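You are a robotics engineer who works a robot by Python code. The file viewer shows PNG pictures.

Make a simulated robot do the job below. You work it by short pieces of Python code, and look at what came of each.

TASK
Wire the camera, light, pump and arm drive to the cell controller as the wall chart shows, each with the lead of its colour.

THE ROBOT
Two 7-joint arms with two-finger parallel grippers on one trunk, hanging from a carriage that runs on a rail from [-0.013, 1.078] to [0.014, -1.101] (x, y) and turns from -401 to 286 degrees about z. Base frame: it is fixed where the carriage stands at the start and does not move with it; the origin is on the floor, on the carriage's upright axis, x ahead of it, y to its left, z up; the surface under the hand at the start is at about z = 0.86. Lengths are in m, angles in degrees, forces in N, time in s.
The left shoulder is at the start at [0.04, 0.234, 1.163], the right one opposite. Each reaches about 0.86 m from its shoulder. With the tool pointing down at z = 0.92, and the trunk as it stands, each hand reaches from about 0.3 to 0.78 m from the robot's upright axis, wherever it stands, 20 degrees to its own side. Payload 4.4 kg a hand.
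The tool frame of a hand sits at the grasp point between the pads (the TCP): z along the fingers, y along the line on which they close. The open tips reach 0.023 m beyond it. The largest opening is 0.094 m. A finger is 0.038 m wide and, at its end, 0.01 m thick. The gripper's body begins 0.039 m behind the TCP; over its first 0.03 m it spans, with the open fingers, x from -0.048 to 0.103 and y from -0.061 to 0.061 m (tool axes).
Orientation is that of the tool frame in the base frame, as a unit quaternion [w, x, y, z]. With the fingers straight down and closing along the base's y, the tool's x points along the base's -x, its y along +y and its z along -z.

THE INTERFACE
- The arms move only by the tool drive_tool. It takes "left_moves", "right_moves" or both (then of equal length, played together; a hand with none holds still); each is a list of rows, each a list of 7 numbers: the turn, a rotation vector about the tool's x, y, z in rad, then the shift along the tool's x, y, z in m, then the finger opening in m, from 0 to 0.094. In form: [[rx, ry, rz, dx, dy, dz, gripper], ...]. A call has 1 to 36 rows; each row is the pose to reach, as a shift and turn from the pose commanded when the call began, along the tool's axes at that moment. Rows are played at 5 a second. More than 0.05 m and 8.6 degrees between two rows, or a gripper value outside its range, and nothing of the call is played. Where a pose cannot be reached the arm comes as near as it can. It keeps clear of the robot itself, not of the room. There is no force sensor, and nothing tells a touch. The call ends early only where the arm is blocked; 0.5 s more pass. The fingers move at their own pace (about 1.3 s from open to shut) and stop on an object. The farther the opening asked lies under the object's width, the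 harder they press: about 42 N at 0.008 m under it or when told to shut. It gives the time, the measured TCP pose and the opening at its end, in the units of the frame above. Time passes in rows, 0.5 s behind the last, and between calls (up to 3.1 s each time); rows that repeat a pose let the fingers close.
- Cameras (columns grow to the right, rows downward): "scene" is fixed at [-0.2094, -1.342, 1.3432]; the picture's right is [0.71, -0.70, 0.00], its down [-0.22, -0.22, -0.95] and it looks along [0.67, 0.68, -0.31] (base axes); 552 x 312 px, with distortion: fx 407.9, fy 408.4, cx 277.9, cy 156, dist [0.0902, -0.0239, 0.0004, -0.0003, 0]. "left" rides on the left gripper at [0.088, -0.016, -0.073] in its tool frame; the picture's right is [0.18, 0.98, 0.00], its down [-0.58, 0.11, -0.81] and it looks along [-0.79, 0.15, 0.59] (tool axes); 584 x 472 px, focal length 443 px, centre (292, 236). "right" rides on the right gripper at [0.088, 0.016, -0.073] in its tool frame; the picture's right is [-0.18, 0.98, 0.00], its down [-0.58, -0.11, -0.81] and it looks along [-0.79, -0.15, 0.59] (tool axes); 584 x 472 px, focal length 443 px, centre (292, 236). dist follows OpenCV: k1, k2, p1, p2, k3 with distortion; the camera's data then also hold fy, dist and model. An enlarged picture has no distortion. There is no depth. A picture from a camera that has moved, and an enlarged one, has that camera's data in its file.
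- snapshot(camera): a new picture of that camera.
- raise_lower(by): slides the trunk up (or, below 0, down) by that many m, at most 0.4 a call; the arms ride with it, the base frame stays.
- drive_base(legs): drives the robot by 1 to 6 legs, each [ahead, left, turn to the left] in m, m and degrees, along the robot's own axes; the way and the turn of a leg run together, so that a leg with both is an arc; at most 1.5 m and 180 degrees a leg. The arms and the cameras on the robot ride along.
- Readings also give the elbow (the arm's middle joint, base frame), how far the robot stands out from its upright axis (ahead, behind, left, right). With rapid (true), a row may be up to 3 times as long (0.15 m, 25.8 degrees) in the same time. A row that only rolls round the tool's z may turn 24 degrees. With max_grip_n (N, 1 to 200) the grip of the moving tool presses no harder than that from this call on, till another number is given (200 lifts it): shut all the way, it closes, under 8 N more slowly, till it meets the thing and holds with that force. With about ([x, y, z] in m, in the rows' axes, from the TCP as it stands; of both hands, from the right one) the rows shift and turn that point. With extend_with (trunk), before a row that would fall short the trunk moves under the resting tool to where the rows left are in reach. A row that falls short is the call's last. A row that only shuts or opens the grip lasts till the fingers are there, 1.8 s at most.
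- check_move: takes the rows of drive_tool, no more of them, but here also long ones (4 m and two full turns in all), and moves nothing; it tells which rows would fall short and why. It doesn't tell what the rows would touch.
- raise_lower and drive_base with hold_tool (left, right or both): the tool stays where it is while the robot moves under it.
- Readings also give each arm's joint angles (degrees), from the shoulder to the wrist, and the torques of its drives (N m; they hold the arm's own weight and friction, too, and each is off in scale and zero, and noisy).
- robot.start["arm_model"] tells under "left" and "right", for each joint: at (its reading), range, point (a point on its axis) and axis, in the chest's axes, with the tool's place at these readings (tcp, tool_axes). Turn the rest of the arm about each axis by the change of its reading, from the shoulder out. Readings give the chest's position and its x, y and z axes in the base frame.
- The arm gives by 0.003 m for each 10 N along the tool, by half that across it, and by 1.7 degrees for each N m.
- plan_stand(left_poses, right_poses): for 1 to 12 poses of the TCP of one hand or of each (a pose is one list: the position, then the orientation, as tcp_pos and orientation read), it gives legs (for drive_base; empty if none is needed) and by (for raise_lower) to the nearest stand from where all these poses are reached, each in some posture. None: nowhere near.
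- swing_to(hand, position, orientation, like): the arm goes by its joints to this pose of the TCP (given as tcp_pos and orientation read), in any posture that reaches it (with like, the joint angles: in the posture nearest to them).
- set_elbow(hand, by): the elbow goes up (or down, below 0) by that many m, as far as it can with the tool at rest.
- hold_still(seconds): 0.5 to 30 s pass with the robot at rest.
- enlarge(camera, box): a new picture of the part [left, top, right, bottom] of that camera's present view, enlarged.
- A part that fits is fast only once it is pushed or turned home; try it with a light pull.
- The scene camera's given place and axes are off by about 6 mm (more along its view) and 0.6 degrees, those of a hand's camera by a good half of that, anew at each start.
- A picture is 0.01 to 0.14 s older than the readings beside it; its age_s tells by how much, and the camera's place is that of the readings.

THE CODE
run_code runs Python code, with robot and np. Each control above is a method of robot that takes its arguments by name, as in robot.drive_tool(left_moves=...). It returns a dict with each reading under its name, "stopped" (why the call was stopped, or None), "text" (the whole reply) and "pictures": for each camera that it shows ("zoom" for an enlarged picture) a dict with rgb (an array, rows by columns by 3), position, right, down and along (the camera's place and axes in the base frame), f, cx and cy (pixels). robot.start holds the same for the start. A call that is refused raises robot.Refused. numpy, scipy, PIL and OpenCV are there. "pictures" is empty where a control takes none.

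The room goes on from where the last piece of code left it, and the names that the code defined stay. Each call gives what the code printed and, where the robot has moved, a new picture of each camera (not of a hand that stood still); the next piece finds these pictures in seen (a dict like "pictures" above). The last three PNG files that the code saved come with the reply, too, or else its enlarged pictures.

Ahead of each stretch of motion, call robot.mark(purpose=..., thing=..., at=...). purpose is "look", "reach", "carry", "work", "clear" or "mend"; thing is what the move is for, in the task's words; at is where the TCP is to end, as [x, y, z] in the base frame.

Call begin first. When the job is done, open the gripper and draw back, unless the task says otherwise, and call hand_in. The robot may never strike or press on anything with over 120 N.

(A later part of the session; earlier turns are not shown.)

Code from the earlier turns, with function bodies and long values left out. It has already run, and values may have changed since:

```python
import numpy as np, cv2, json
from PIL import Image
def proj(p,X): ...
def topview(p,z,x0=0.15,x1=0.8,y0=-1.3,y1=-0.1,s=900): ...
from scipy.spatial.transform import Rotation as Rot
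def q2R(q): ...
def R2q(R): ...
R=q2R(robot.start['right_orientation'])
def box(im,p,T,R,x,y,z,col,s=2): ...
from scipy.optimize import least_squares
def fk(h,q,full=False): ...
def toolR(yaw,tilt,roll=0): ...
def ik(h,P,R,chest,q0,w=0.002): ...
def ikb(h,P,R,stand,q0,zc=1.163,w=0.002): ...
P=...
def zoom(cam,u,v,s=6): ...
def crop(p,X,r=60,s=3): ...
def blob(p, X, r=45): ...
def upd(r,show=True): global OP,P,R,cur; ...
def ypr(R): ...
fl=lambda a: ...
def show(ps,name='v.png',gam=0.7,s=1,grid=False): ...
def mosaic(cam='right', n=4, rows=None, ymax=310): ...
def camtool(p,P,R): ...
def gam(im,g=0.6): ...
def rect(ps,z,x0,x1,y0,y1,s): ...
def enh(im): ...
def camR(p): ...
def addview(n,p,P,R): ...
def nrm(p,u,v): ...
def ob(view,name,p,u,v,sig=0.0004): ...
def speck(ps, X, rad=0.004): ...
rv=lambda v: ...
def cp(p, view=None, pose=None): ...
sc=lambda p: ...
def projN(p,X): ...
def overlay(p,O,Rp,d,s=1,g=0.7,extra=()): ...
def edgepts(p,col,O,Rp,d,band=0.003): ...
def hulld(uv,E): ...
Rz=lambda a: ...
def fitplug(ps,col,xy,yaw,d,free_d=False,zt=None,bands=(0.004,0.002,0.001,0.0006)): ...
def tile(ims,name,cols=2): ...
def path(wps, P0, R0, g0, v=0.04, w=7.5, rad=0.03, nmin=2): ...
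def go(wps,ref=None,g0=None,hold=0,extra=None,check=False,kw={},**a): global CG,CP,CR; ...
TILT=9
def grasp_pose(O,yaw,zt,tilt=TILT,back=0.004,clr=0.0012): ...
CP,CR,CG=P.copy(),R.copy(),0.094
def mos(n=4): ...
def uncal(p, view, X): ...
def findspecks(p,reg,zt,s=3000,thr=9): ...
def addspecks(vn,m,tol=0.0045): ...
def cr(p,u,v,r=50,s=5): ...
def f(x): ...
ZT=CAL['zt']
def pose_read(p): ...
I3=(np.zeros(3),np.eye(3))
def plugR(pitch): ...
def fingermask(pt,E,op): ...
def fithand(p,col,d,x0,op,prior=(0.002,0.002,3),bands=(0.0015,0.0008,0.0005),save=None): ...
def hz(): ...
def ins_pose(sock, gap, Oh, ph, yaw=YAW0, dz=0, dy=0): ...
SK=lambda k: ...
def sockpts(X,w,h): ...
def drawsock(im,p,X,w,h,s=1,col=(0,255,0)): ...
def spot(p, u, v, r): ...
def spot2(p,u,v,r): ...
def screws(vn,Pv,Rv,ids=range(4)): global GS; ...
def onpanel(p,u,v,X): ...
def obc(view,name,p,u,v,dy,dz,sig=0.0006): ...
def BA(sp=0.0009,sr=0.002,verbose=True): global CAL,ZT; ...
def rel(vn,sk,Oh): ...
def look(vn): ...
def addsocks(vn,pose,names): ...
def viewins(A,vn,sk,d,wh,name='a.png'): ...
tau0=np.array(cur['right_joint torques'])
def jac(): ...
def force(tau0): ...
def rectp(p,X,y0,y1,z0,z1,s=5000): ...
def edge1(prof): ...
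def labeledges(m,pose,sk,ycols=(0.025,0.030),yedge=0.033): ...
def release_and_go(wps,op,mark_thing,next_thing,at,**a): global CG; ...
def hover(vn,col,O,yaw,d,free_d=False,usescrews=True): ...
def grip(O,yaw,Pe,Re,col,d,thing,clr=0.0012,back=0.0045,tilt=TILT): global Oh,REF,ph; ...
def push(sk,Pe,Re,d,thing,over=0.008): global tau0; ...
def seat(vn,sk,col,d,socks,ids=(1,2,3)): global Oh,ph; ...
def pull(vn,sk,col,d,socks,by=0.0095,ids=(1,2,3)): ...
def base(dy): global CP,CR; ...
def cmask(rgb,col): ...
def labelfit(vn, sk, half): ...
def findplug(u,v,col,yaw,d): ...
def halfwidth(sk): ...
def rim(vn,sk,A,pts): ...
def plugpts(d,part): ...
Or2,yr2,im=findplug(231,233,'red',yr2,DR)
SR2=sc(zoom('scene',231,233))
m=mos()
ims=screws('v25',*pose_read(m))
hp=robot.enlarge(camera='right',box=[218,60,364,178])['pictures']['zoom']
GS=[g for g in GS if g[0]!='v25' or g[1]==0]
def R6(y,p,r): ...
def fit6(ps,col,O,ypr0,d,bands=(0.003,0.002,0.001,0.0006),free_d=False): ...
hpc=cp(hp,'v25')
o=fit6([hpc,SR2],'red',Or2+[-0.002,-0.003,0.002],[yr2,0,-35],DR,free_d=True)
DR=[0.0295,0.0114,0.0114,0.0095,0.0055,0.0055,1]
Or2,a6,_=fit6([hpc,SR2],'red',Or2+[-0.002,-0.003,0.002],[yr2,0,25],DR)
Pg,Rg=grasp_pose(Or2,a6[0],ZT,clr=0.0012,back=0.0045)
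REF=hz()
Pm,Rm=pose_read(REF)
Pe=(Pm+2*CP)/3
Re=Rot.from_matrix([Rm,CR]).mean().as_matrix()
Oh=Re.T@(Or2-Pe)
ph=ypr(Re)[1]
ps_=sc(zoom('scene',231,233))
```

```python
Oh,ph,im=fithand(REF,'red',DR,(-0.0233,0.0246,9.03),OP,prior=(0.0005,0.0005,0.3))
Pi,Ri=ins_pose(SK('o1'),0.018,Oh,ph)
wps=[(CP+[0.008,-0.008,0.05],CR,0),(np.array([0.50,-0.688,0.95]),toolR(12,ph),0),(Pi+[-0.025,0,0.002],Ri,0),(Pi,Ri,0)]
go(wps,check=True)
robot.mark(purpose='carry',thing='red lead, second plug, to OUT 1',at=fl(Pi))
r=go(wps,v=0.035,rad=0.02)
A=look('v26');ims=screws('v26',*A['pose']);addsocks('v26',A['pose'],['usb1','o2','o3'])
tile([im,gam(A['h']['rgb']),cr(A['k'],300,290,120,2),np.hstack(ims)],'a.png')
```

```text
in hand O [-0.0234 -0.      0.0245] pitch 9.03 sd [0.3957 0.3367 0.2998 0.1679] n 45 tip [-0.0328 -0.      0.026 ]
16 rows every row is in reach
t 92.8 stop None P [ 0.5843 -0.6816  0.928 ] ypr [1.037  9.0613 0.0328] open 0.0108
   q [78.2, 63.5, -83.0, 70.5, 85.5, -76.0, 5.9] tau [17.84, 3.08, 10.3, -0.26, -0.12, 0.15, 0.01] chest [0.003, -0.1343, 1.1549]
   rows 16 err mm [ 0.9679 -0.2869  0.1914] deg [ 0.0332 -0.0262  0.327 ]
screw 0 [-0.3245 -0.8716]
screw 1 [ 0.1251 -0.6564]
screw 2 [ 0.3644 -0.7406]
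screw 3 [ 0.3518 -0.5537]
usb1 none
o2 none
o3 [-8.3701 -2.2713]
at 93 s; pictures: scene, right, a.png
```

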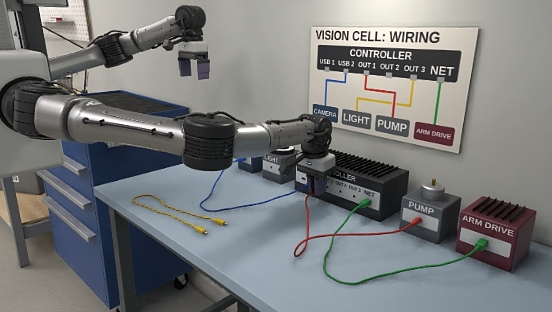

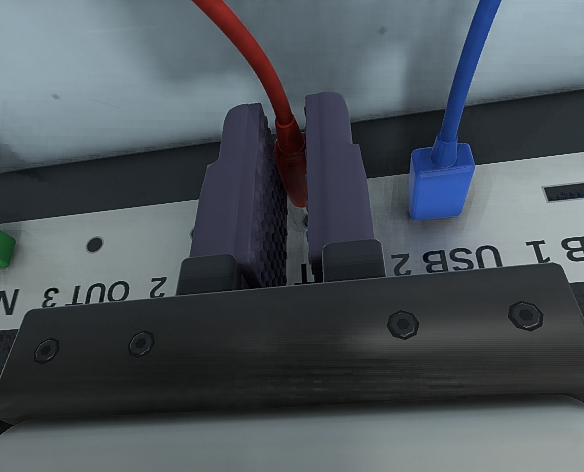

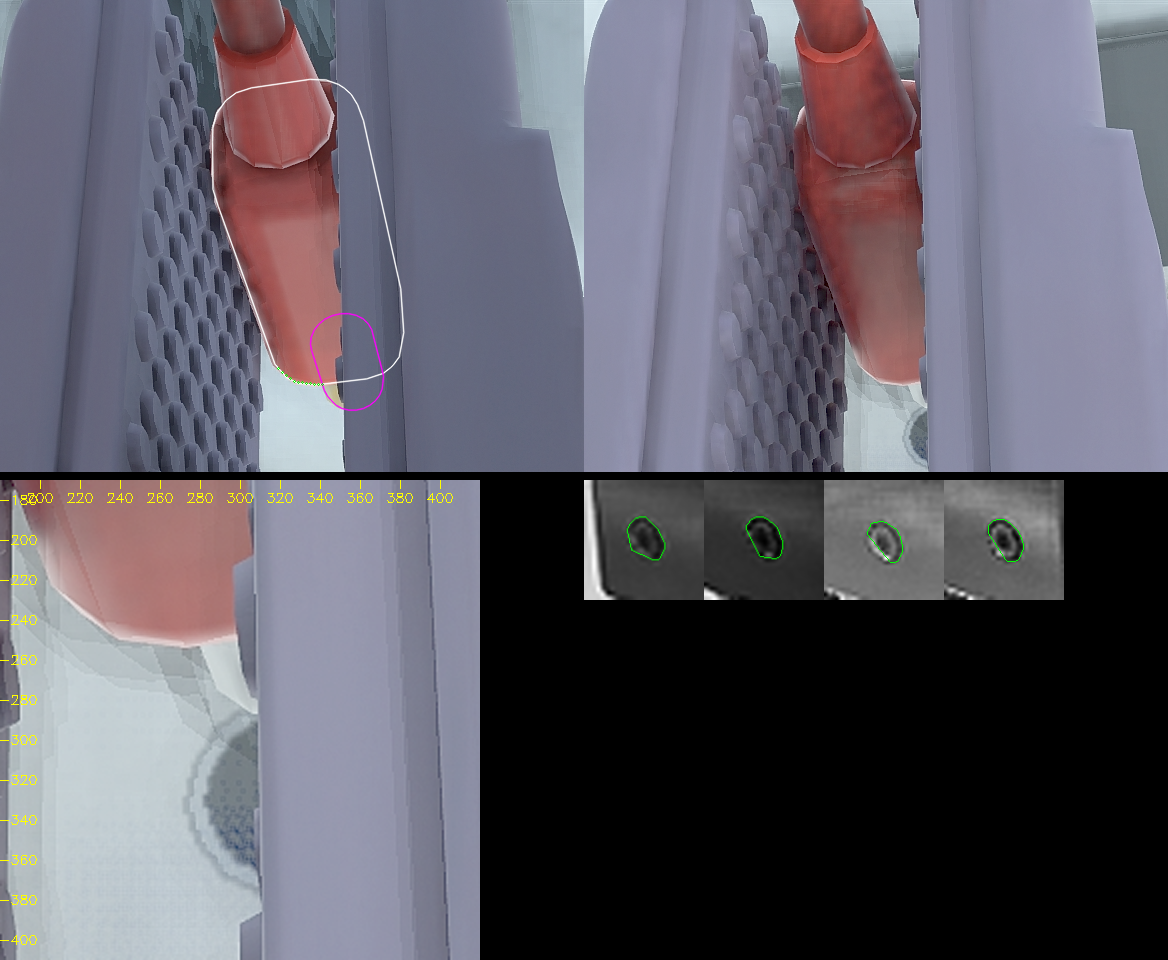

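```python
BA(verbose=False)
rim('v26','o1',A,[(282,332),(285.5,312),(296,297),(286.5,350),(300,363)]);BA()
Oh,ph,im=fithand(A['h'],'red',DR,(Oh[0],Oh[2],ph),OP,prior=(0.0004,0.0004,0.3))
Pe,Re=rel('v26','o1',Oh)
viewins(A,'v26','o1',DR,(0.0067,0.0067))
```

```text
rim centre mm [-0.0226 -0.0706] [-0.0193  0.0001 -0.0018  0.0402 -0.0239]
cost 50.9 n 270 mount [ 2.9374 -0.5506 -4.7056] [-0.0558 -0.1275 -0.2592] zt,zs,xs,slope [ 0.8596  0.9073  0.6285 -0.0128]
  last dv [-0.497   0.0988  0.0806] [ 0.0402  0.0118 -0.0144]
  bad [] []
in hand O [-0.0233  0.0002  0.0246] pitch 9.03 sd [0.3203 0.276  0.2997 0.1437] n 51 tip [-0.0327  0.0002  0.0261]
plug face - socket mm [-17.0866   0.9798   0.0164] sd [0.3559 0.1447 0.2667] ypr [1.0217 9.0492 0.049 ]
at 93 s; pictures: a.png
```

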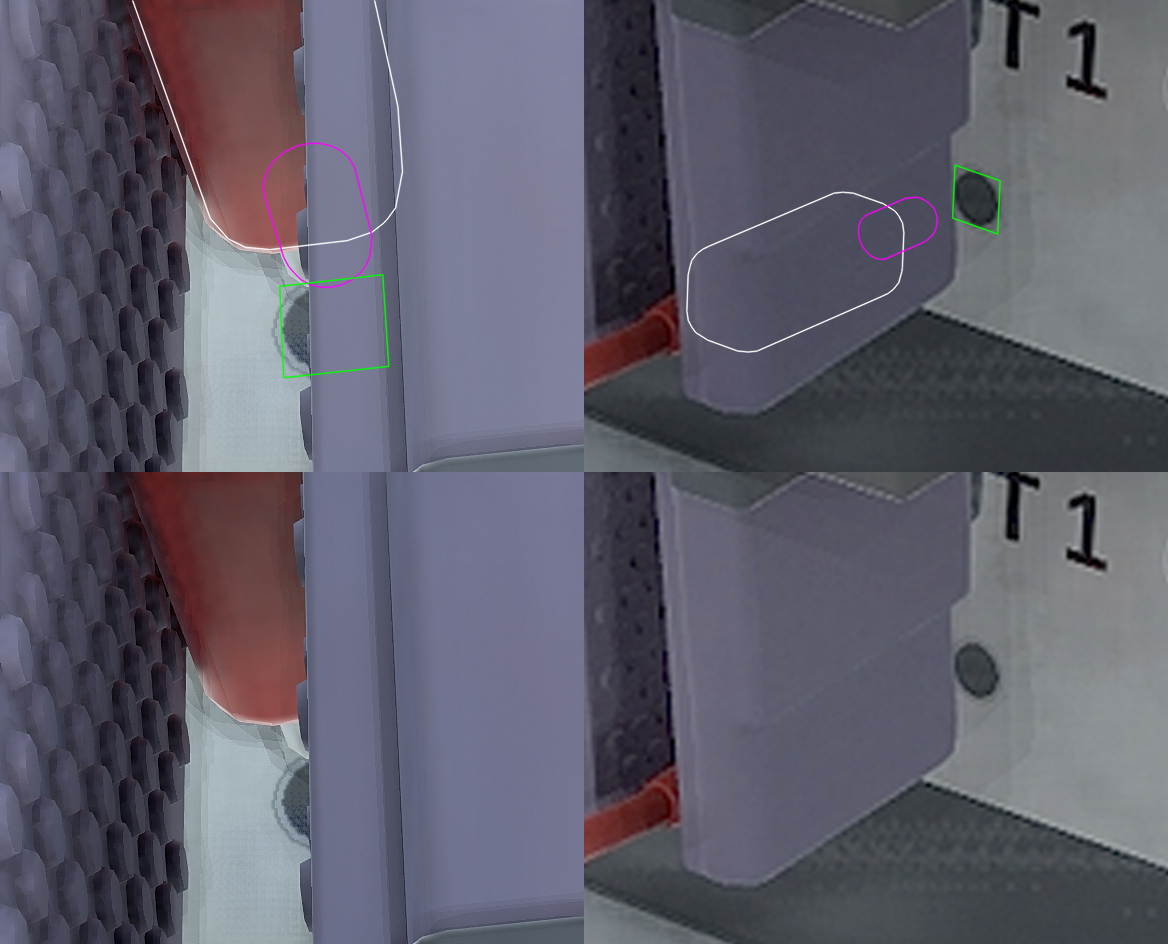

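```python
Oh[1]=0.0001
push('o1',Pe,Re,DR,'red plug into OUT 1',over=0.0085)
A=seat('v27','o1','red',DR,['o3'],ids=(0,1,2,3))
viewins(A,'v27','o1',DR,(0.0067,0.0067))
```

```text
t 94.8 stop None P [ 0.5999 -0.6816  0.9288] ypr [0.8341 8.4926 0.3978] open 0.0108
   q [78.8, 59.7, -82.3, 64.1, 85.6, -77.1, 3.4] tau [19.93, -0.8, 10.24, -2.09, -1.51, 2.43, 0.15] chest [-0.0011, -0.1336, 1.1561]
   rows 9 err mm [-9.9965 -0.4483  0.8785] deg [0.3906 0.5413 0.1259]
force est [15.2 -5.7 -5.2] dtau [ 2.09 -3.88 -0.06 -1.83 -1.39  2.28  0.14]
screw 0 [-3.0837  0.334 ]
screw 1 [0.8072 0.0741]
screw 2 [0.6706 0.1396]
screw 3 [ 0.5201 -0.1227]
o3 [-0.309  -2.3027]
cost 59.2 n 280 mount [ 2.949  -0.5379 -4.7003] [-0.0622 -0.1311 -0.2616] zt,zs,xs,slope [ 0.8596  0.9073  0.6285 -0.0127]
  last dv [ 0.0664 -0.099   0.0183] [-0.039  -0.0305  0.0658]
  bad [] [(('v27', 0), 5.1)]
in hand O [-0.0234  0.      0.0245] pitch 9.03 sd [0.3138 0.2688 0.2996 0.1533] n 47 tip [-0.0328  0.      0.026 ]
plug face - socket mm [-0.6676  0.2779  0.5052] sd [0.3708 0.2007 0.2877] ypr [0.9022 8.5718 0.2639]
at 95 s; pictures: scene, right, a.png
```

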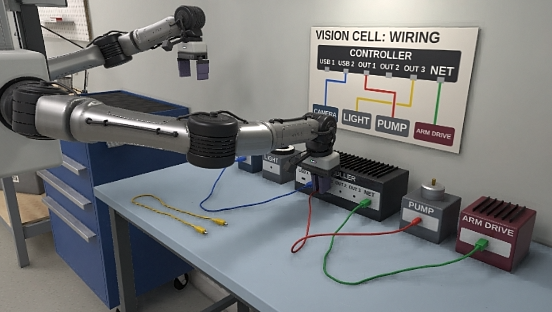

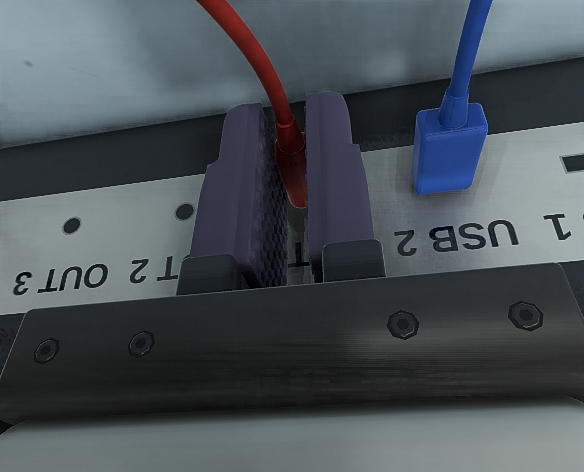

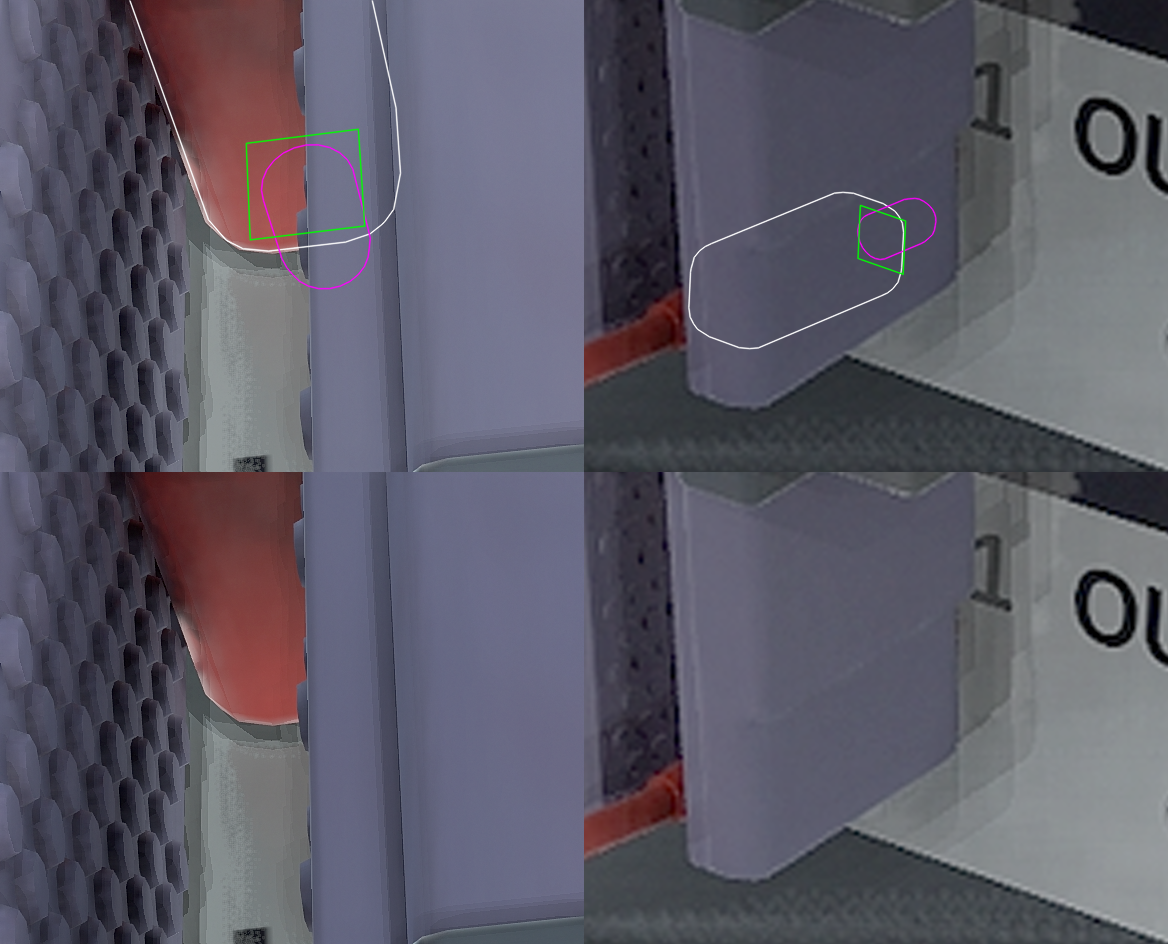

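```python
GS=[g for g in GS if g[:2]!=('v27',0)]
A=pull('v28','o1','red',DR,['o3','o2'],by=0.011)
Oy,yy,im2=findplug(220,222,'yellow',-76,DR);SY=sc(zoom('scene',212,225))
Oy2,yy2,im3=findplug(200,230,'yellow',-86,DR)
Image.fromarray(topview(sc(robot.snapshot(camera='scene')['pictures']['scene']),0.862)).save('top.png')
```

```text
t 95.8 stop None P [ 0.5996 -0.6814  0.9284] ypr [0.6944 9.404  0.0578] open 0.0108
   q [78.2, 60.9, -82.2, 66.2, 85.2, -76.2, 4.6] tau [16.7, 4.18, 8.93, -0.78, 0.01, -0.46, -0.05] chest [0.0027, -0.1344, 1.1547]
   rows 4 err mm [ 0.7026 -0.112   0.4785] deg [ 0.0624 -0.3746 -0.0158]
force est [-3.2  0.1 -1.2] dtau [-1.14  1.1  -1.37 -0.52  0.13 -0.61 -0.06]
screw 1 [-1.1134  1.155 ]
screw 2 [-1.3402  1.1528]
screw 3 [-1.2581  1.4202]
o3 [ 0.6257 10.9726]
o2 [-0.1398 11.569 ]
cost 52.4 n 288 mount [ 2.9405 -0.5505 -4.7093] [-0.0557 -0.1277 -0.2581] zt,zs,xs,slope [ 0.8596  0.9073  0.6286 -0.0128]
  last dv [-0.6198  0.235  -0.6033] [ 0.0424  0.0797 -0.0231]
  bad [] []
in hand O [-0.0234  0.      0.0245] pitch 9.03 sd [0.3101 0.2655 0.2995 0.1591] n 46 tip [-0.0328  0.      0.026 ]
plug face - socket mm [-0.3849  0.2149  0.4817] sd [0.358  0.1933 0.2852] ypr [0.6526 9.3393 0.038 ]
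yellow O [ 0.3362 -0.5909  0.8653] yaw -75.81 d [0.0295 0.0114 0.0114] zt 0.8596 n [59] rms mm 0.28
yellow O [ 0.2746 -0.5933  0.8653] yaw -86.13 d [0.0295 0.0114 0.0114] zt 0.8596 n [52] rms mm 0.21
at 96 s; pictures: scene, left, top.png
```

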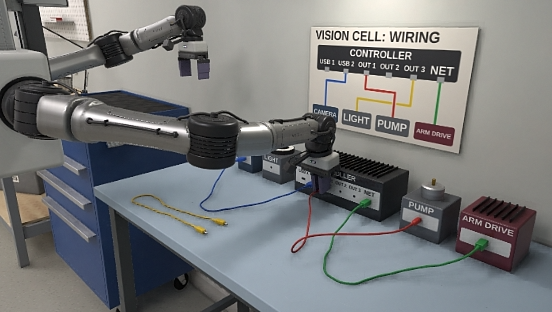

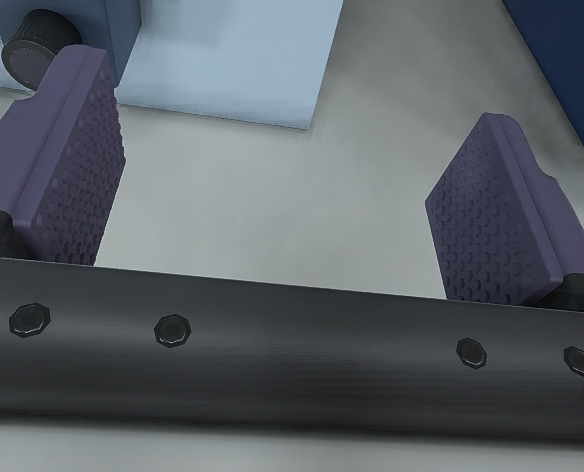

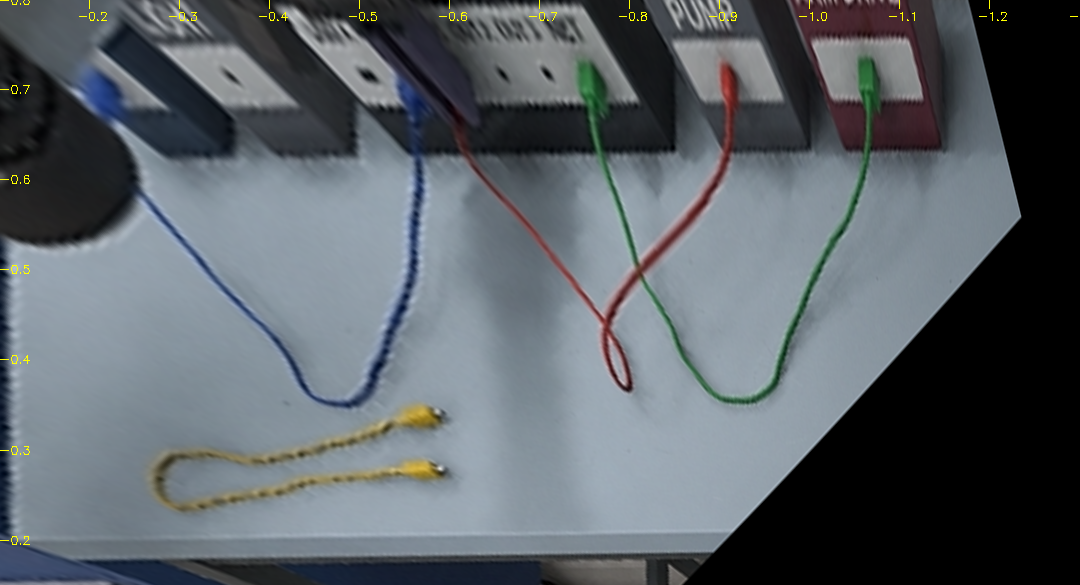

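```python
Pg,Rg=grasp_pose(Oy,yy,ZT)
wps=[(CP+np.array([-0.02,0,0.05]),CR,0.028),(Pg+[0.02,-0.012,0.075],toolR(yy+8,TILT),0.036),(Pg+[0,0,0.016],Rg,0.036)]
go(wps,check=True,g0=0.026)
r=release_and_go(wps,0.026,'red plug in OUT 1','yellow lead, first plug',Pg)
m=mos();addview('v29',m,P,R);addspecks('v29',m);BA();Pe,Re=CAL['T']['v29'];print(Pe,ypr(Re))
hp=cp(robot.enlarge(camera='right',box=[218,70,364,188])['pictures']['zoom'],'v29')
o=fit6([hp,SY],'yellow',Oy,[yy,0,0],DR)
Oy,yy,_=fitplug([hp],'yellow',Oy[:2],yy,DR[:2]+[0.0118]+DR[3:])
tile([overlay(hp,Oy,Rz(yy),DR),overlay(SY,Oy,Rz(yy),DR)],'a.png')
```

```text
14 rows every row is in reach
t 97.1 stop None P [ 0.5985 -0.6833  0.9264] ypr [0.5801 8.7187 0.0707] open 0.0254
   q [78.2, 60.8, -82.2, 65.8, 85.3, -76.7, 4.3] tau [18.74, 2.06, 9.31, -0.7, 0.04, 0.03, 0.01] chest [0.0023, -0.1343, 1.1547]
t 100.3 stop None P [ 0.3279 -0.5658  0.9042] ypr [-76.1421   8.921    0.1414] open 0.0356
   q [66.4, 89.1, -84.3, 132.5, 69.7, -81.9, 122.3] tau [6.78, 4.83, 8.89, 0.26, -0.21, -0.1, -0.07] chest [0.0026, -0.1337, 1.1538]
   rows 14 err mm [-1.824  -0.5002  1.6746] deg [ 0.1109 -0.1181 -0.3334]
v29 [('t116', [0.6, 1.2]), ('t120', [0.7, 0.3])]
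cost 58.1 n 292 mount [ 3.0058 -0.605  -4.7963] [-0.0493 -0.0935 -0.2642] zt,zs,xs,slope [ 0.8597  0.9074  0.6285 -0.0129]
  last dv [1.601  1.4894 1.1014] [ 0.0062 -0.0224  0.0642]
  bad [] []
[ 0.3295 -0.5637  0.9047] [-76.0109   8.939    0.031 ]
yellow O [ 0.3365 -0.5913  0.8659] ypr [-75.8004   1.8504   6.716 ] d [0.0295 0.0114] n [342, 118] rms mm 0.23
yellow O [ 0.3365 -0.5914  0.8656] yaw -75.8 d [0.0295 0.0114 0.0118] zt 0.8597 n [329] rms mm 0.2
at 100 s; pictures: scene, right, a.png
```

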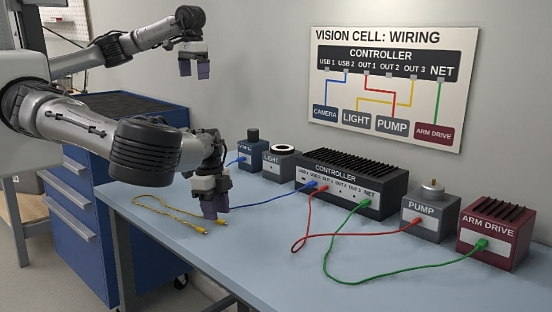

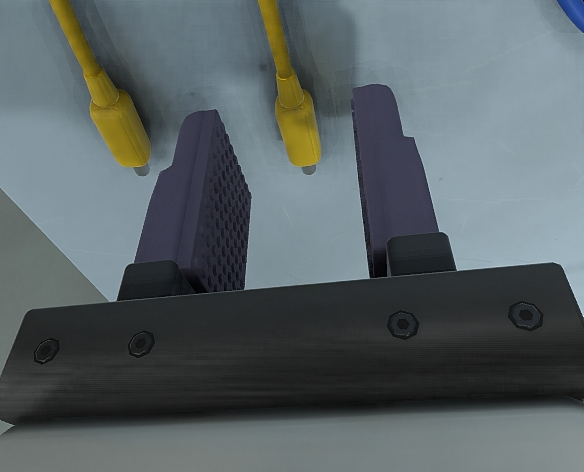

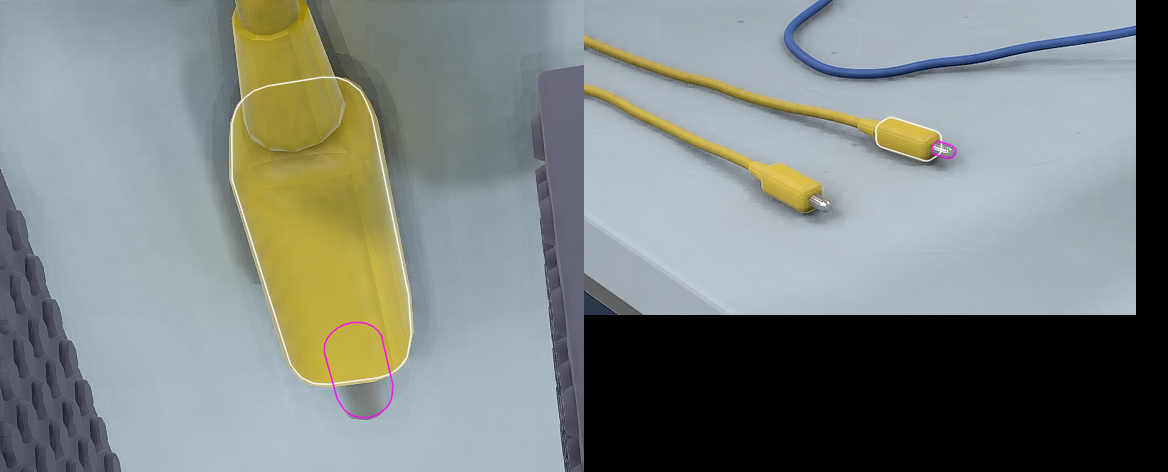

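```python
im=grip(Oy,yy,Pe,Re,'yellow',DR,'yellow lead, first plug',clr=0.0015)
assert 0.009<OP<0.0125
Pi,Ri=ins_pose(SK('light'),0.018,Oh,ph)
wps=[(CP+[0.008,0.004,0.05],CR,0),(np.array([0.44,-0.49,0.95]),toolR(-40,ph),0),(Pi+[-0.04,0,0.004],toolR(-3,ph),0),(Pi,Ri,0)]
go(wps,check=True)
robot.mark(purpose='carry',thing='yellow lead, first plug, to the light',at=fl(Pi))
r=go(wps,v=0.035,rad=0.02)
A=look('v30');ims=screws('v30',*A['pose']);addsocks('v30',A['pose'],['usb1'])
tile([im,gam(A['h']['rgb']),cr(A['k'],300,290,120,2),np.hstack(ims)],'a.png')
```

```text
t 101.9 stop None P [ 0.3297 -0.5673  0.8856] ypr [-75.5836   8.9021  -0.0634] open 0.0107
   q [64.5, 88.3, -85.5, 131.2, 67.5, -79.6, 122.2] tau [7.79, 4.99, 8.76, 0.33, -0.14, -0.05, -0.06] chest [0.0025, -0.1336, 1.1538]
   rows 4 err mm [-0.2212 -1.9722 -1.2586] deg [0.0792 0.0856 0.2198]
expected [-0.0229  0.0003  0.0248]
in hand O [-0.0232 -0.0001  0.0244] pitch 8.97 sd [0.4741 0.404  0.3001 0.1722] n 46 tip [-0.0326 -0.0001  0.0259]
14 rows every row is in reach
t 105.2 stop None P [ 0.5782 -0.4561  0.9241] ypr [ 0.9143  8.6035 -0.0688] open 0.0107
   q [75.3, 52.3, -80.2, 93.8, 75.4, -82.1, 40.5] tau [19.69, 2.19, 11.17, 0.48, -0.17, 0.0, -0.03] chest [0.0026, -0.133, 1.1557]
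   rows 14 err mm [-2.4221 -2.4014 -3.7252] deg [-0.074   0.3675  0.2041]
screw 0 [0.1356 4.1733]
screw 1 [0.485  4.7414]
screw 2 [0.3545 4.7156]
screw 3 [0.2897 4.8314]
at 105 s; pictures: scene, right, a.png
```

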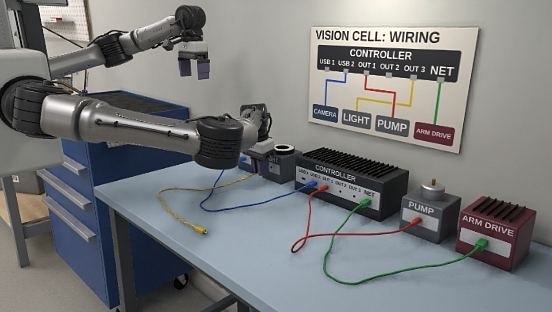

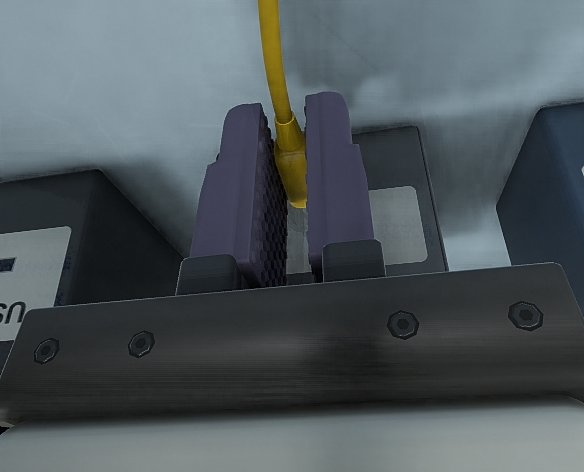

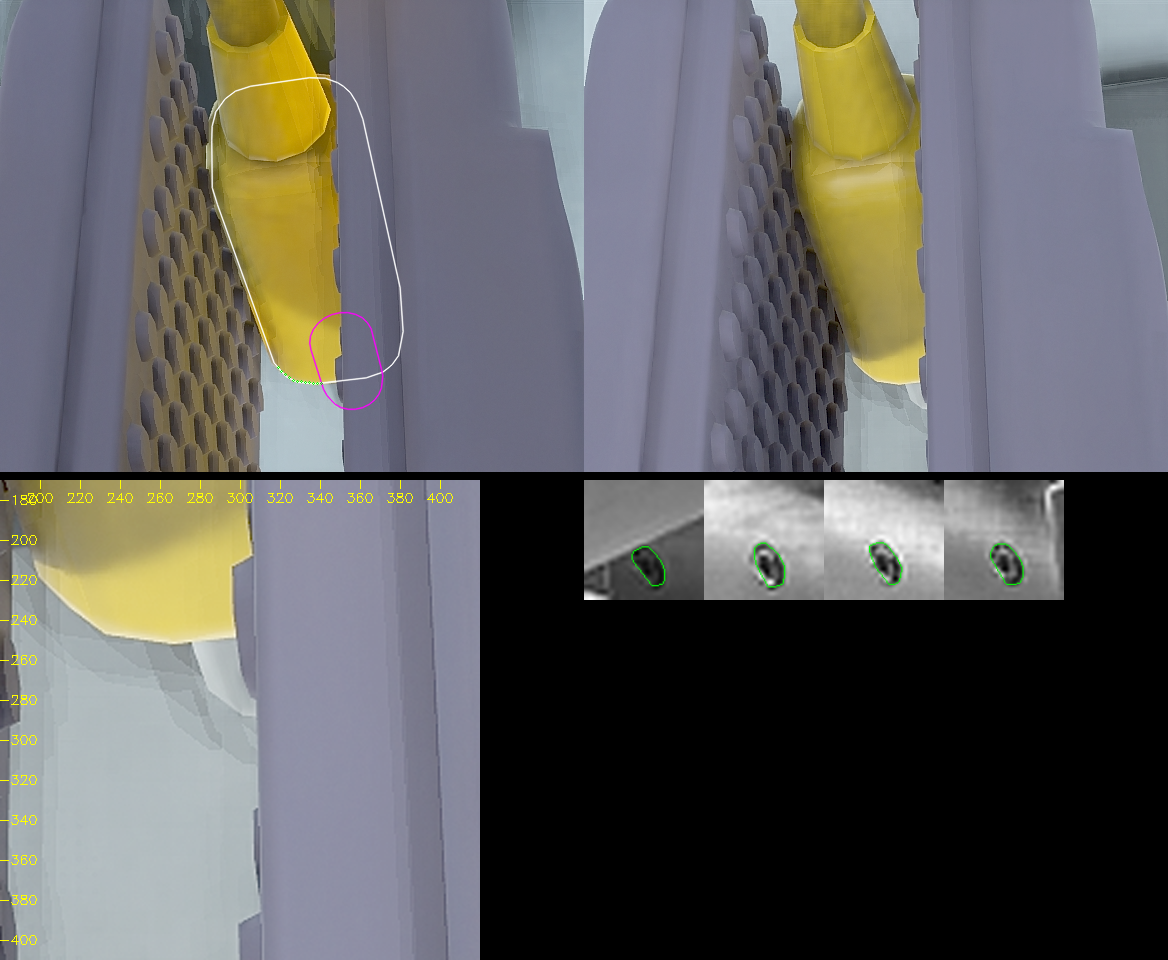

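```python
BA(verbose=False)
labelfit('v30','light',0.038);BA()
Oh,ph,im=fithand(A['h'],'yellow',DR,(Oh[0],Oh[2],ph),OP,prior=(0.0004,0.0004,0.3))
Pe,Re=rel('v30','light',Oh)
viewins(A,'v30','light',DR,(0.0067,0.0067))
```

```text
label left/top/bot mm [ 37.31  16.17 -16.05]
cost 59.3 n 306 mount [ 2.9976 -0.6202 -4.7884] [-0.0479 -0.0847 -0.2672] zt,zs,xs,slope [ 0.8597  0.9073  0.6284 -0.0131]
  last dv [0.9444 0.5244 0.2565] [ 0.0405 -0.0005  0.0093]
  bad [] []
in hand O [-0.0232 -0.0001  0.0244] pitch 8.97 sd [0.3098 0.2651 0.2995 0.1693] n 45 tip [-0.0326 -0.0001  0.0259]
plug face - socket mm [-19.8364  -1.5249  -3.4835] sd [0.4102 0.1626 0.2788] ypr [ 0.9222  8.6479 -0.059 ]
at 105 s; pictures: a.png
```

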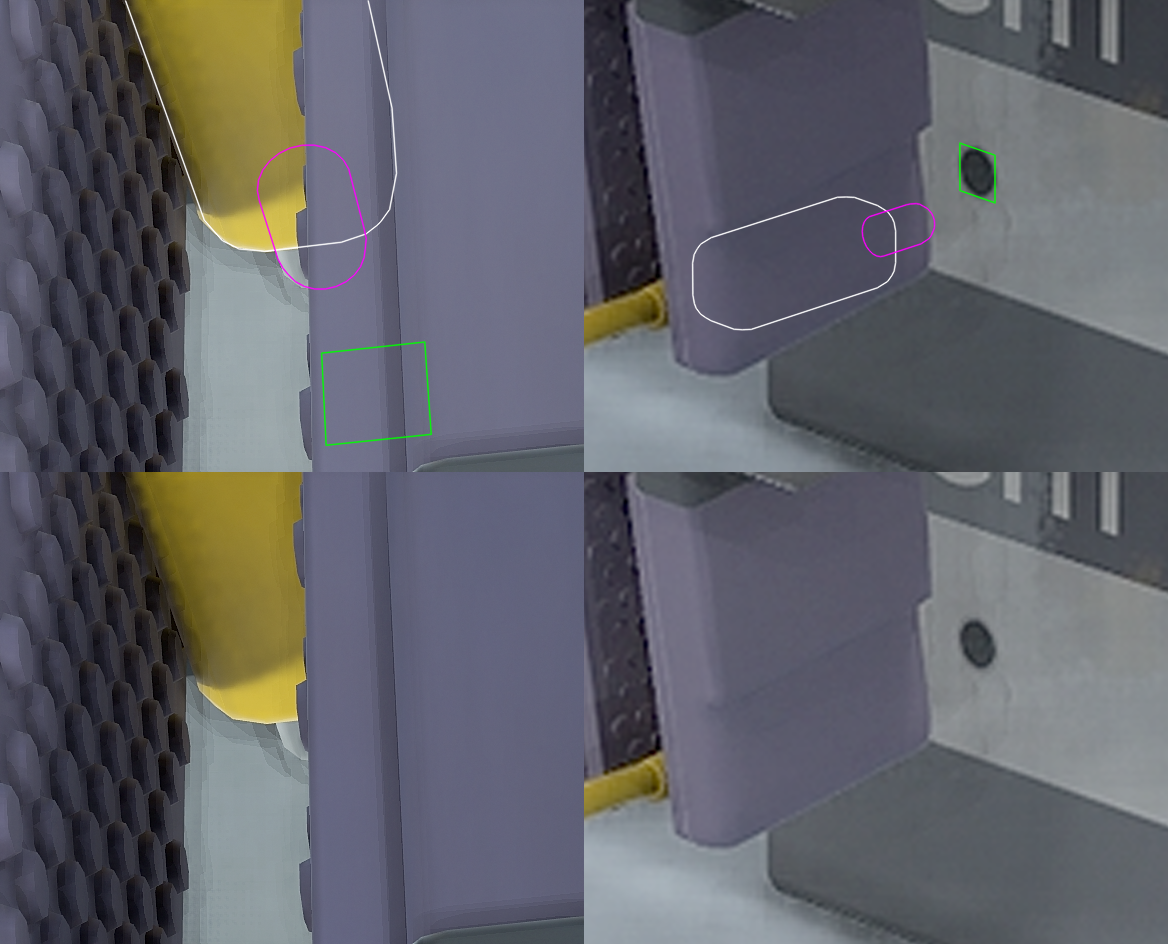

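```python
Oh=np.array([-0.023,0.0,0.0242])
def push(sk,Pe,Re,d,thing,over=0.0085,lead=0.004):
    global tau0
    tau0=np.array(cur['right_joint torques'])
    Pa,Ri=ins_pose(SK(sk),d[3]+lead,Oh,ph);Pb,_=ins_pose(SK(sk),-over,Oh,ph)
    robot.mark(purpose='work',thing=thing,at=fl(ins_pose(SK(sk),0,Oh,ph)[0]))
    go([(Pa,Ri,0),(Pb,Ri,0)],ref=(Pe,Re),v=0.0035,rad=0.001);force(tau0)
push('light',Pe,Re,DR,'yellow plug into the light')
A=seat('v31','light','yellow',DR,[])
labelfit('v31','light',0.038);BA();rel('v31','light',Oh)
viewins(A,'v31','light',DR,(0.0067,0.0067))
```

```text
t 107.4 stop None P [ 0.6    -0.4537  0.928 ] ypr [ 0.4574  8.2609 -0.033 ] open 0.0107
   q [76.1, 49.0, -79.6, 87.9, 75.7, -82.8, 38.0] tau [23.44, 0.43, 12.45, -3.05, -2.93, 2.2, -0.02] chest [-0.0016, -0.1345, 1.1558]
   rows 10 err mm [-7.268  -0.2137  0.3731] deg [-0.0403  0.7116 -0.2528]
force est [20.  -3.2 -3.4] dtau [ 3.75 -1.76  1.28 -3.53 -2.76  2.2   0.01]
screw 1 [-0.5423  0.7207]
screw 2 [-0.7202  0.7495]
screw 3 [-0.7403  0.6274]
cost 59.5 n 312 mount [ 3.0011 -0.6178 -4.7877] [-0.0494 -0.0859 -0.2661] zt,zs,xs,slope [ 0.8597  0.9074  0.6284 -0.0131]
  last dv [-0.2754  0.1344 -0.3057] [-0.0037 -0.0062 -0.0066]
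  bad [] []
in hand O [-0.023  -0.0001  0.0241] pitch 8.98 sd [0.3132 0.2679 0.2996 0.17  ] n 45 tip [-0.0324 -0.0001  0.0256]
plug face - socket mm [ 0.6043  0.3713 -0.1547] sd [0.6826 0.7129 0.4249] ypr [ 0.5347  8.3405 -0.1155]
label left/top/bot mm [ 38.27  16.06 -16.02]
cost 59.7 n 318 mount [ 3.0006 -0.6149 -4.7892] [-0.0489 -0.0878 -0.2645] zt,zs,xs,slope [ 0.8597  0.9074  0.6284 -0.0131]
  last dv [-0.4038 -0.1121 -0.1509] [ 0.0008 -0.0387 -0.0259]
  bad [] []
plug face - socket mm [0.4853 0.0898 0.0314] sd [0.3878 0.1347 0.2898] ypr [ 0.5153  8.3731 -0.1113]
at 107 s; pictures: scene, right, a.png
```

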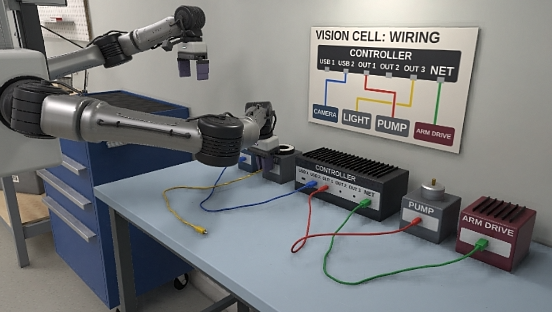

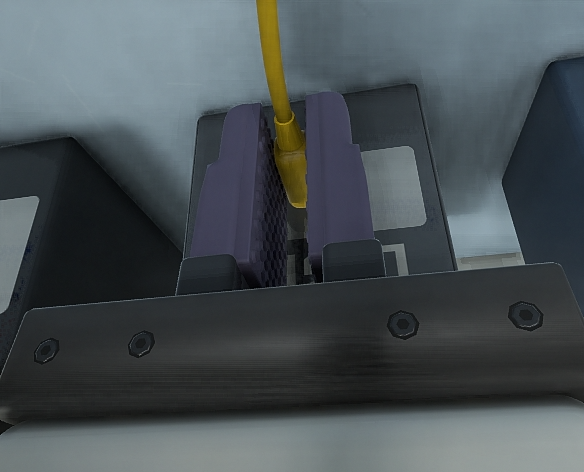

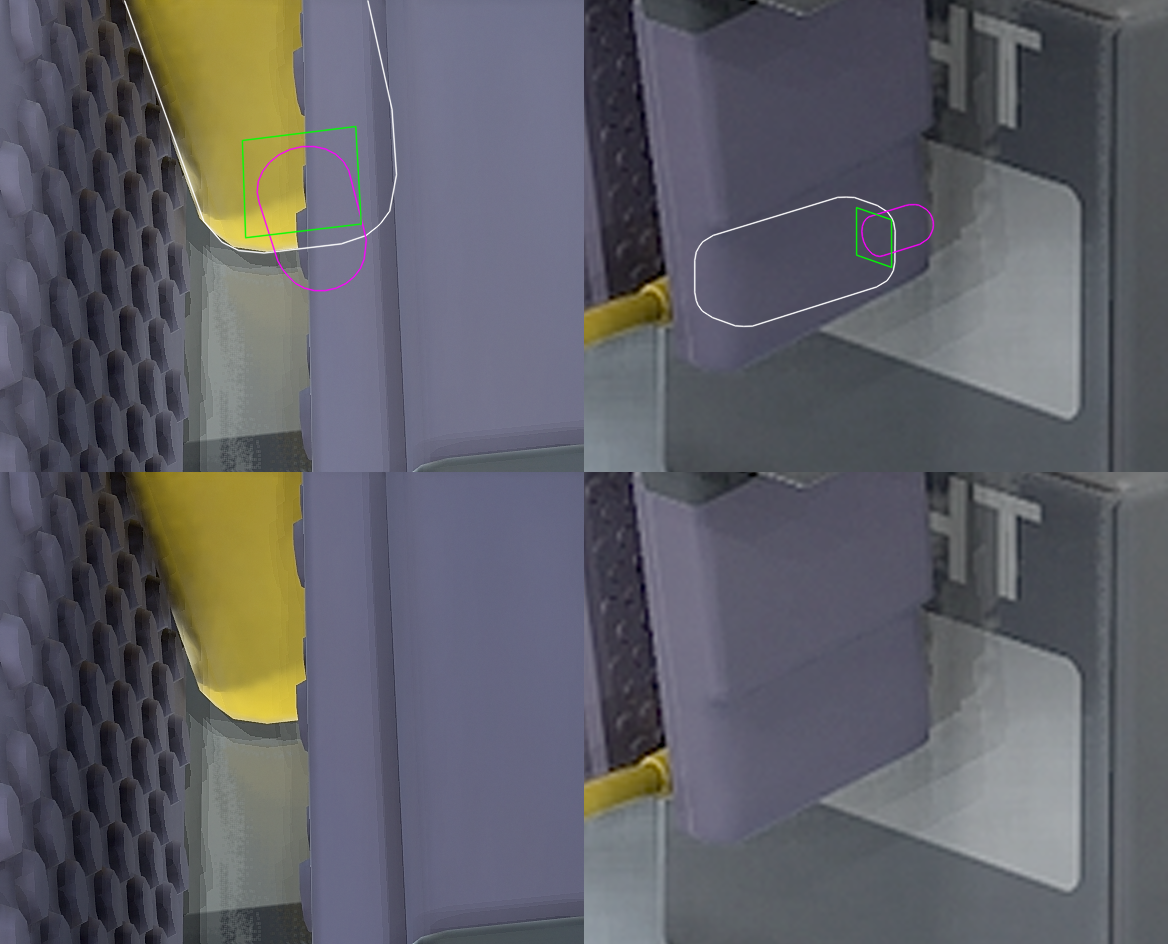

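```python
A=pull('v32','light','yellow',DR,[],by=0.010)
labelfit('v32','light',0.038);BA(verbose=False);rel('v32','light',Oh)
Oy2,yy2,im3=findplug(200,230,'yellow',-86,DR);SY2=sc(zoom('scene',200,230))
tile([im3,cv2.resize(robot.enlarge(camera='scene',box=[140,140,416,296])['pictures']['zoom']['rgb'],None,fx=2,fy=2,interpolation=cv2.INTER_CUBIC)],'a.png',1)
```

```text
t 108.4 stop None P [ 0.5997 -0.4536  0.9277] ypr [ 0.4569  8.9467 -0.0357] open 0.0107
   q [75.7, 49.7, -79.5, 89.3, 75.1, -82.4, 38.8] tau [21.78, 1.96, 12.07, 1.51, 0.28, 0.26, -0.02] chest [0.0033, -0.1345, 1.1564]
   rows 4 err mm [2.4312 0.0102 0.0731] deg [-0.036   0.0259 -0.2531]
force est [-1.5  2.2  3.5] dtau [ 2.09 -0.23  0.9   1.03  0.45  0.26  0.01]
screw 1 [-0.7715 -0.4218]
screw 2 [-0.9088 -0.5877]
screw 3 [-0.7283 -0.3944]
cost 59.9 n 324 mount [ 2.9999 -0.6128 -4.7903] [-0.0485 -0.0891 -0.2641] zt,zs,xs,slope [ 0.8597  0.9073  0.6285 -0.013 ]
  last dv [-0.2226  0.2841  0.2076] [-0.0041 -0.0008 -0.0027]
  bad [] []
in hand O [-0.023  -0.0001  0.0241] pitch 8.98 sd [0.3098 0.2648 0.2995 0.1696] n 45 tip [-0.0324 -0.0001  0.0256]
plug face - socket mm [1.1187 0.5151 0.0442] sd [0.6793 0.7123 0.4227] ypr [ 0.4924  9.0181 -0.1272]
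label left/top/bot mm [ 38.32  16.54 -15.34]
plug face - socket mm [ 0.5963  0.1276 -0.0112] sd [0.3893 0.1344 0.2869] ypr [ 0.511   8.9406 -0.1584]
yellow O [ 0.2745 -0.5935  0.8654] yaw -85.72 d [0.0295 0.0114 0.0114] zt 0.8597 n [53] rms mm 0.22
at 108 s; pictures: scene, left, a.png
```

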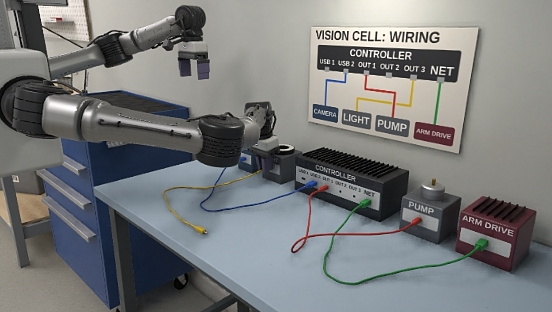

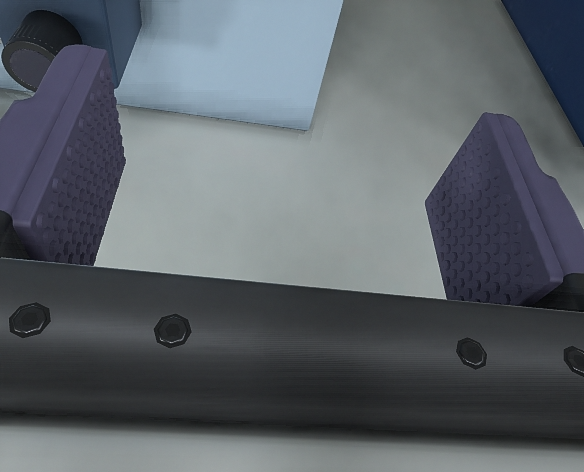

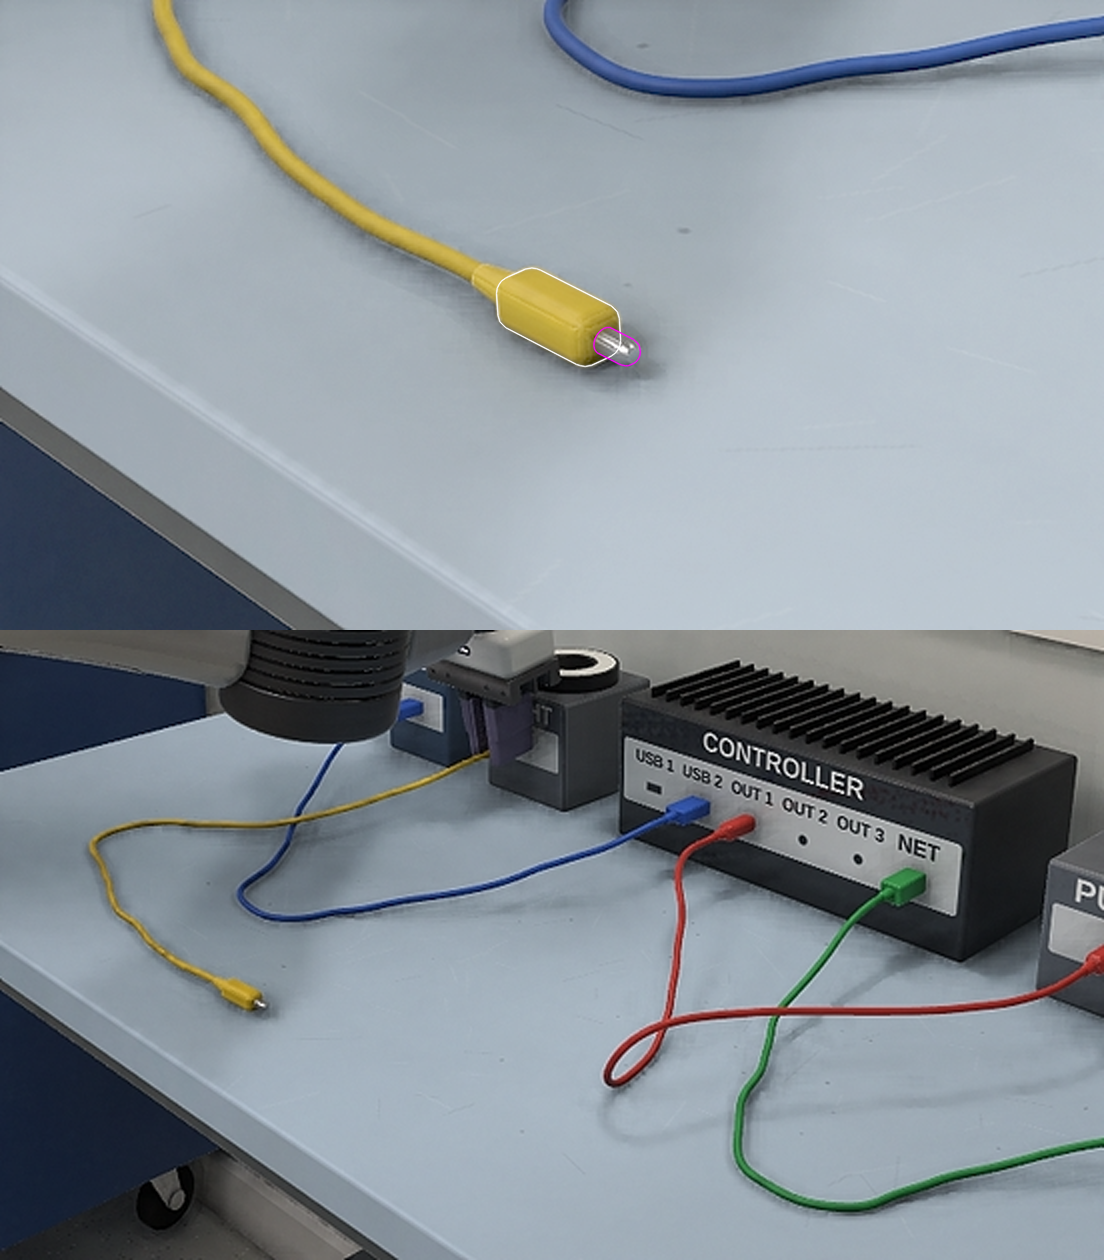

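```python
Pg,Rg=grasp_pose(Oy2,yy2,ZT)
wps=[(CP+np.array([-0.022,0,0.05]),CR,0.03),(Pg+[0.025,-0.005,0.075],toolR(yy2+8,TILT),0.036),(Pg+[0,0,0.016],Rg,0.036)]
go(wps+[(Pg,Rg,0.03)],check=True,g0=0.03)
r=release_and_go(wps,0.03,'yellow plug in the light','yellow lead, second plug',Pg)
m=mos();addview('v33',m,P,R);addspecks('v33',m);BA();Pe,Re=CAL['T']['v33'];print(Pe,ypr(Re))
hp=cp(robot.enlarge(camera='right',box=[218,70,364,188])['pictures']['zoom'],'v33')
o=fit6([hp,SY2],'yellow',Oy2,[yy2,0,0],DR)
Oy2,yy2,_=fitplug([hp],'yellow',Oy2[:2],yy2,DR[:2]+[0.0118]+DR[3:])
tile([overlay(hp,Oy2,Rz(yy2),DR),overlay(SY2,Oy2,Rz(yy2),DR)],'a.png')
```

```text
16 rows every row is in reach
t 109.4 stop None P [ 0.5983 -0.4552  0.9293] ypr [ 0.4569  8.9467 -0.0357] open 0.0296
   q [75.7, 49.8, -79.5, 89.5, 75.1, -82.5, 39.0] tau [19.72, 2.4, 10.7, 0.1, -0.05, 0.09, 0.0] chest [0.0031, -0.1344, 1.1565]
t 112.8 stop None P [ 0.2731 -0.5644  0.9017] ypr [-85.8413   8.9339   0.1629] open 0.0357
   q [61.7, 96.3, -83.6, 140.4, 68.1, -80.0, 133.8] tau [4.48, 5.4, 7.83, 0.61, -0.09, -0.15, 0.01] chest [0.0014, -0.1338, 1.1513]
   rows 15 err mm [ 0.6015  2.8185 -0.85  ] deg [ 0.0779 -0.1576 -0.1258]
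v33 [('t118', [-0.1, -0.5])]
cost 60.9 n 332 mount [ 3.0202 -0.6162 -4.8039] [-0.0515 -0.0873 -0.2673] zt,zs,xs,slope [ 0.8597  0.9074  0.6285 -0.013 ]
  last dv [ 0.0055  0.2606 -0.2362] [0.0025 0.003  0.0034]
  bad [] []
[ 0.2733 -0.5646  0.9016] [-85.7803   9.0075   0.0607]
yellow O [ 0.2747 -0.5942  0.8656] ypr [-85.9967   0.8249   3.7577] d [0.0295 0.0114] n [330, 109] rms mm 0.2
yellow O [ 0.2747 -0.594   0.8656] yaw -86.0 d [0.0295 0.0114 0.0118] zt 0.8597 n [319] rms mm 0.14
at 113 s; pictures: scene, right, a.png
```

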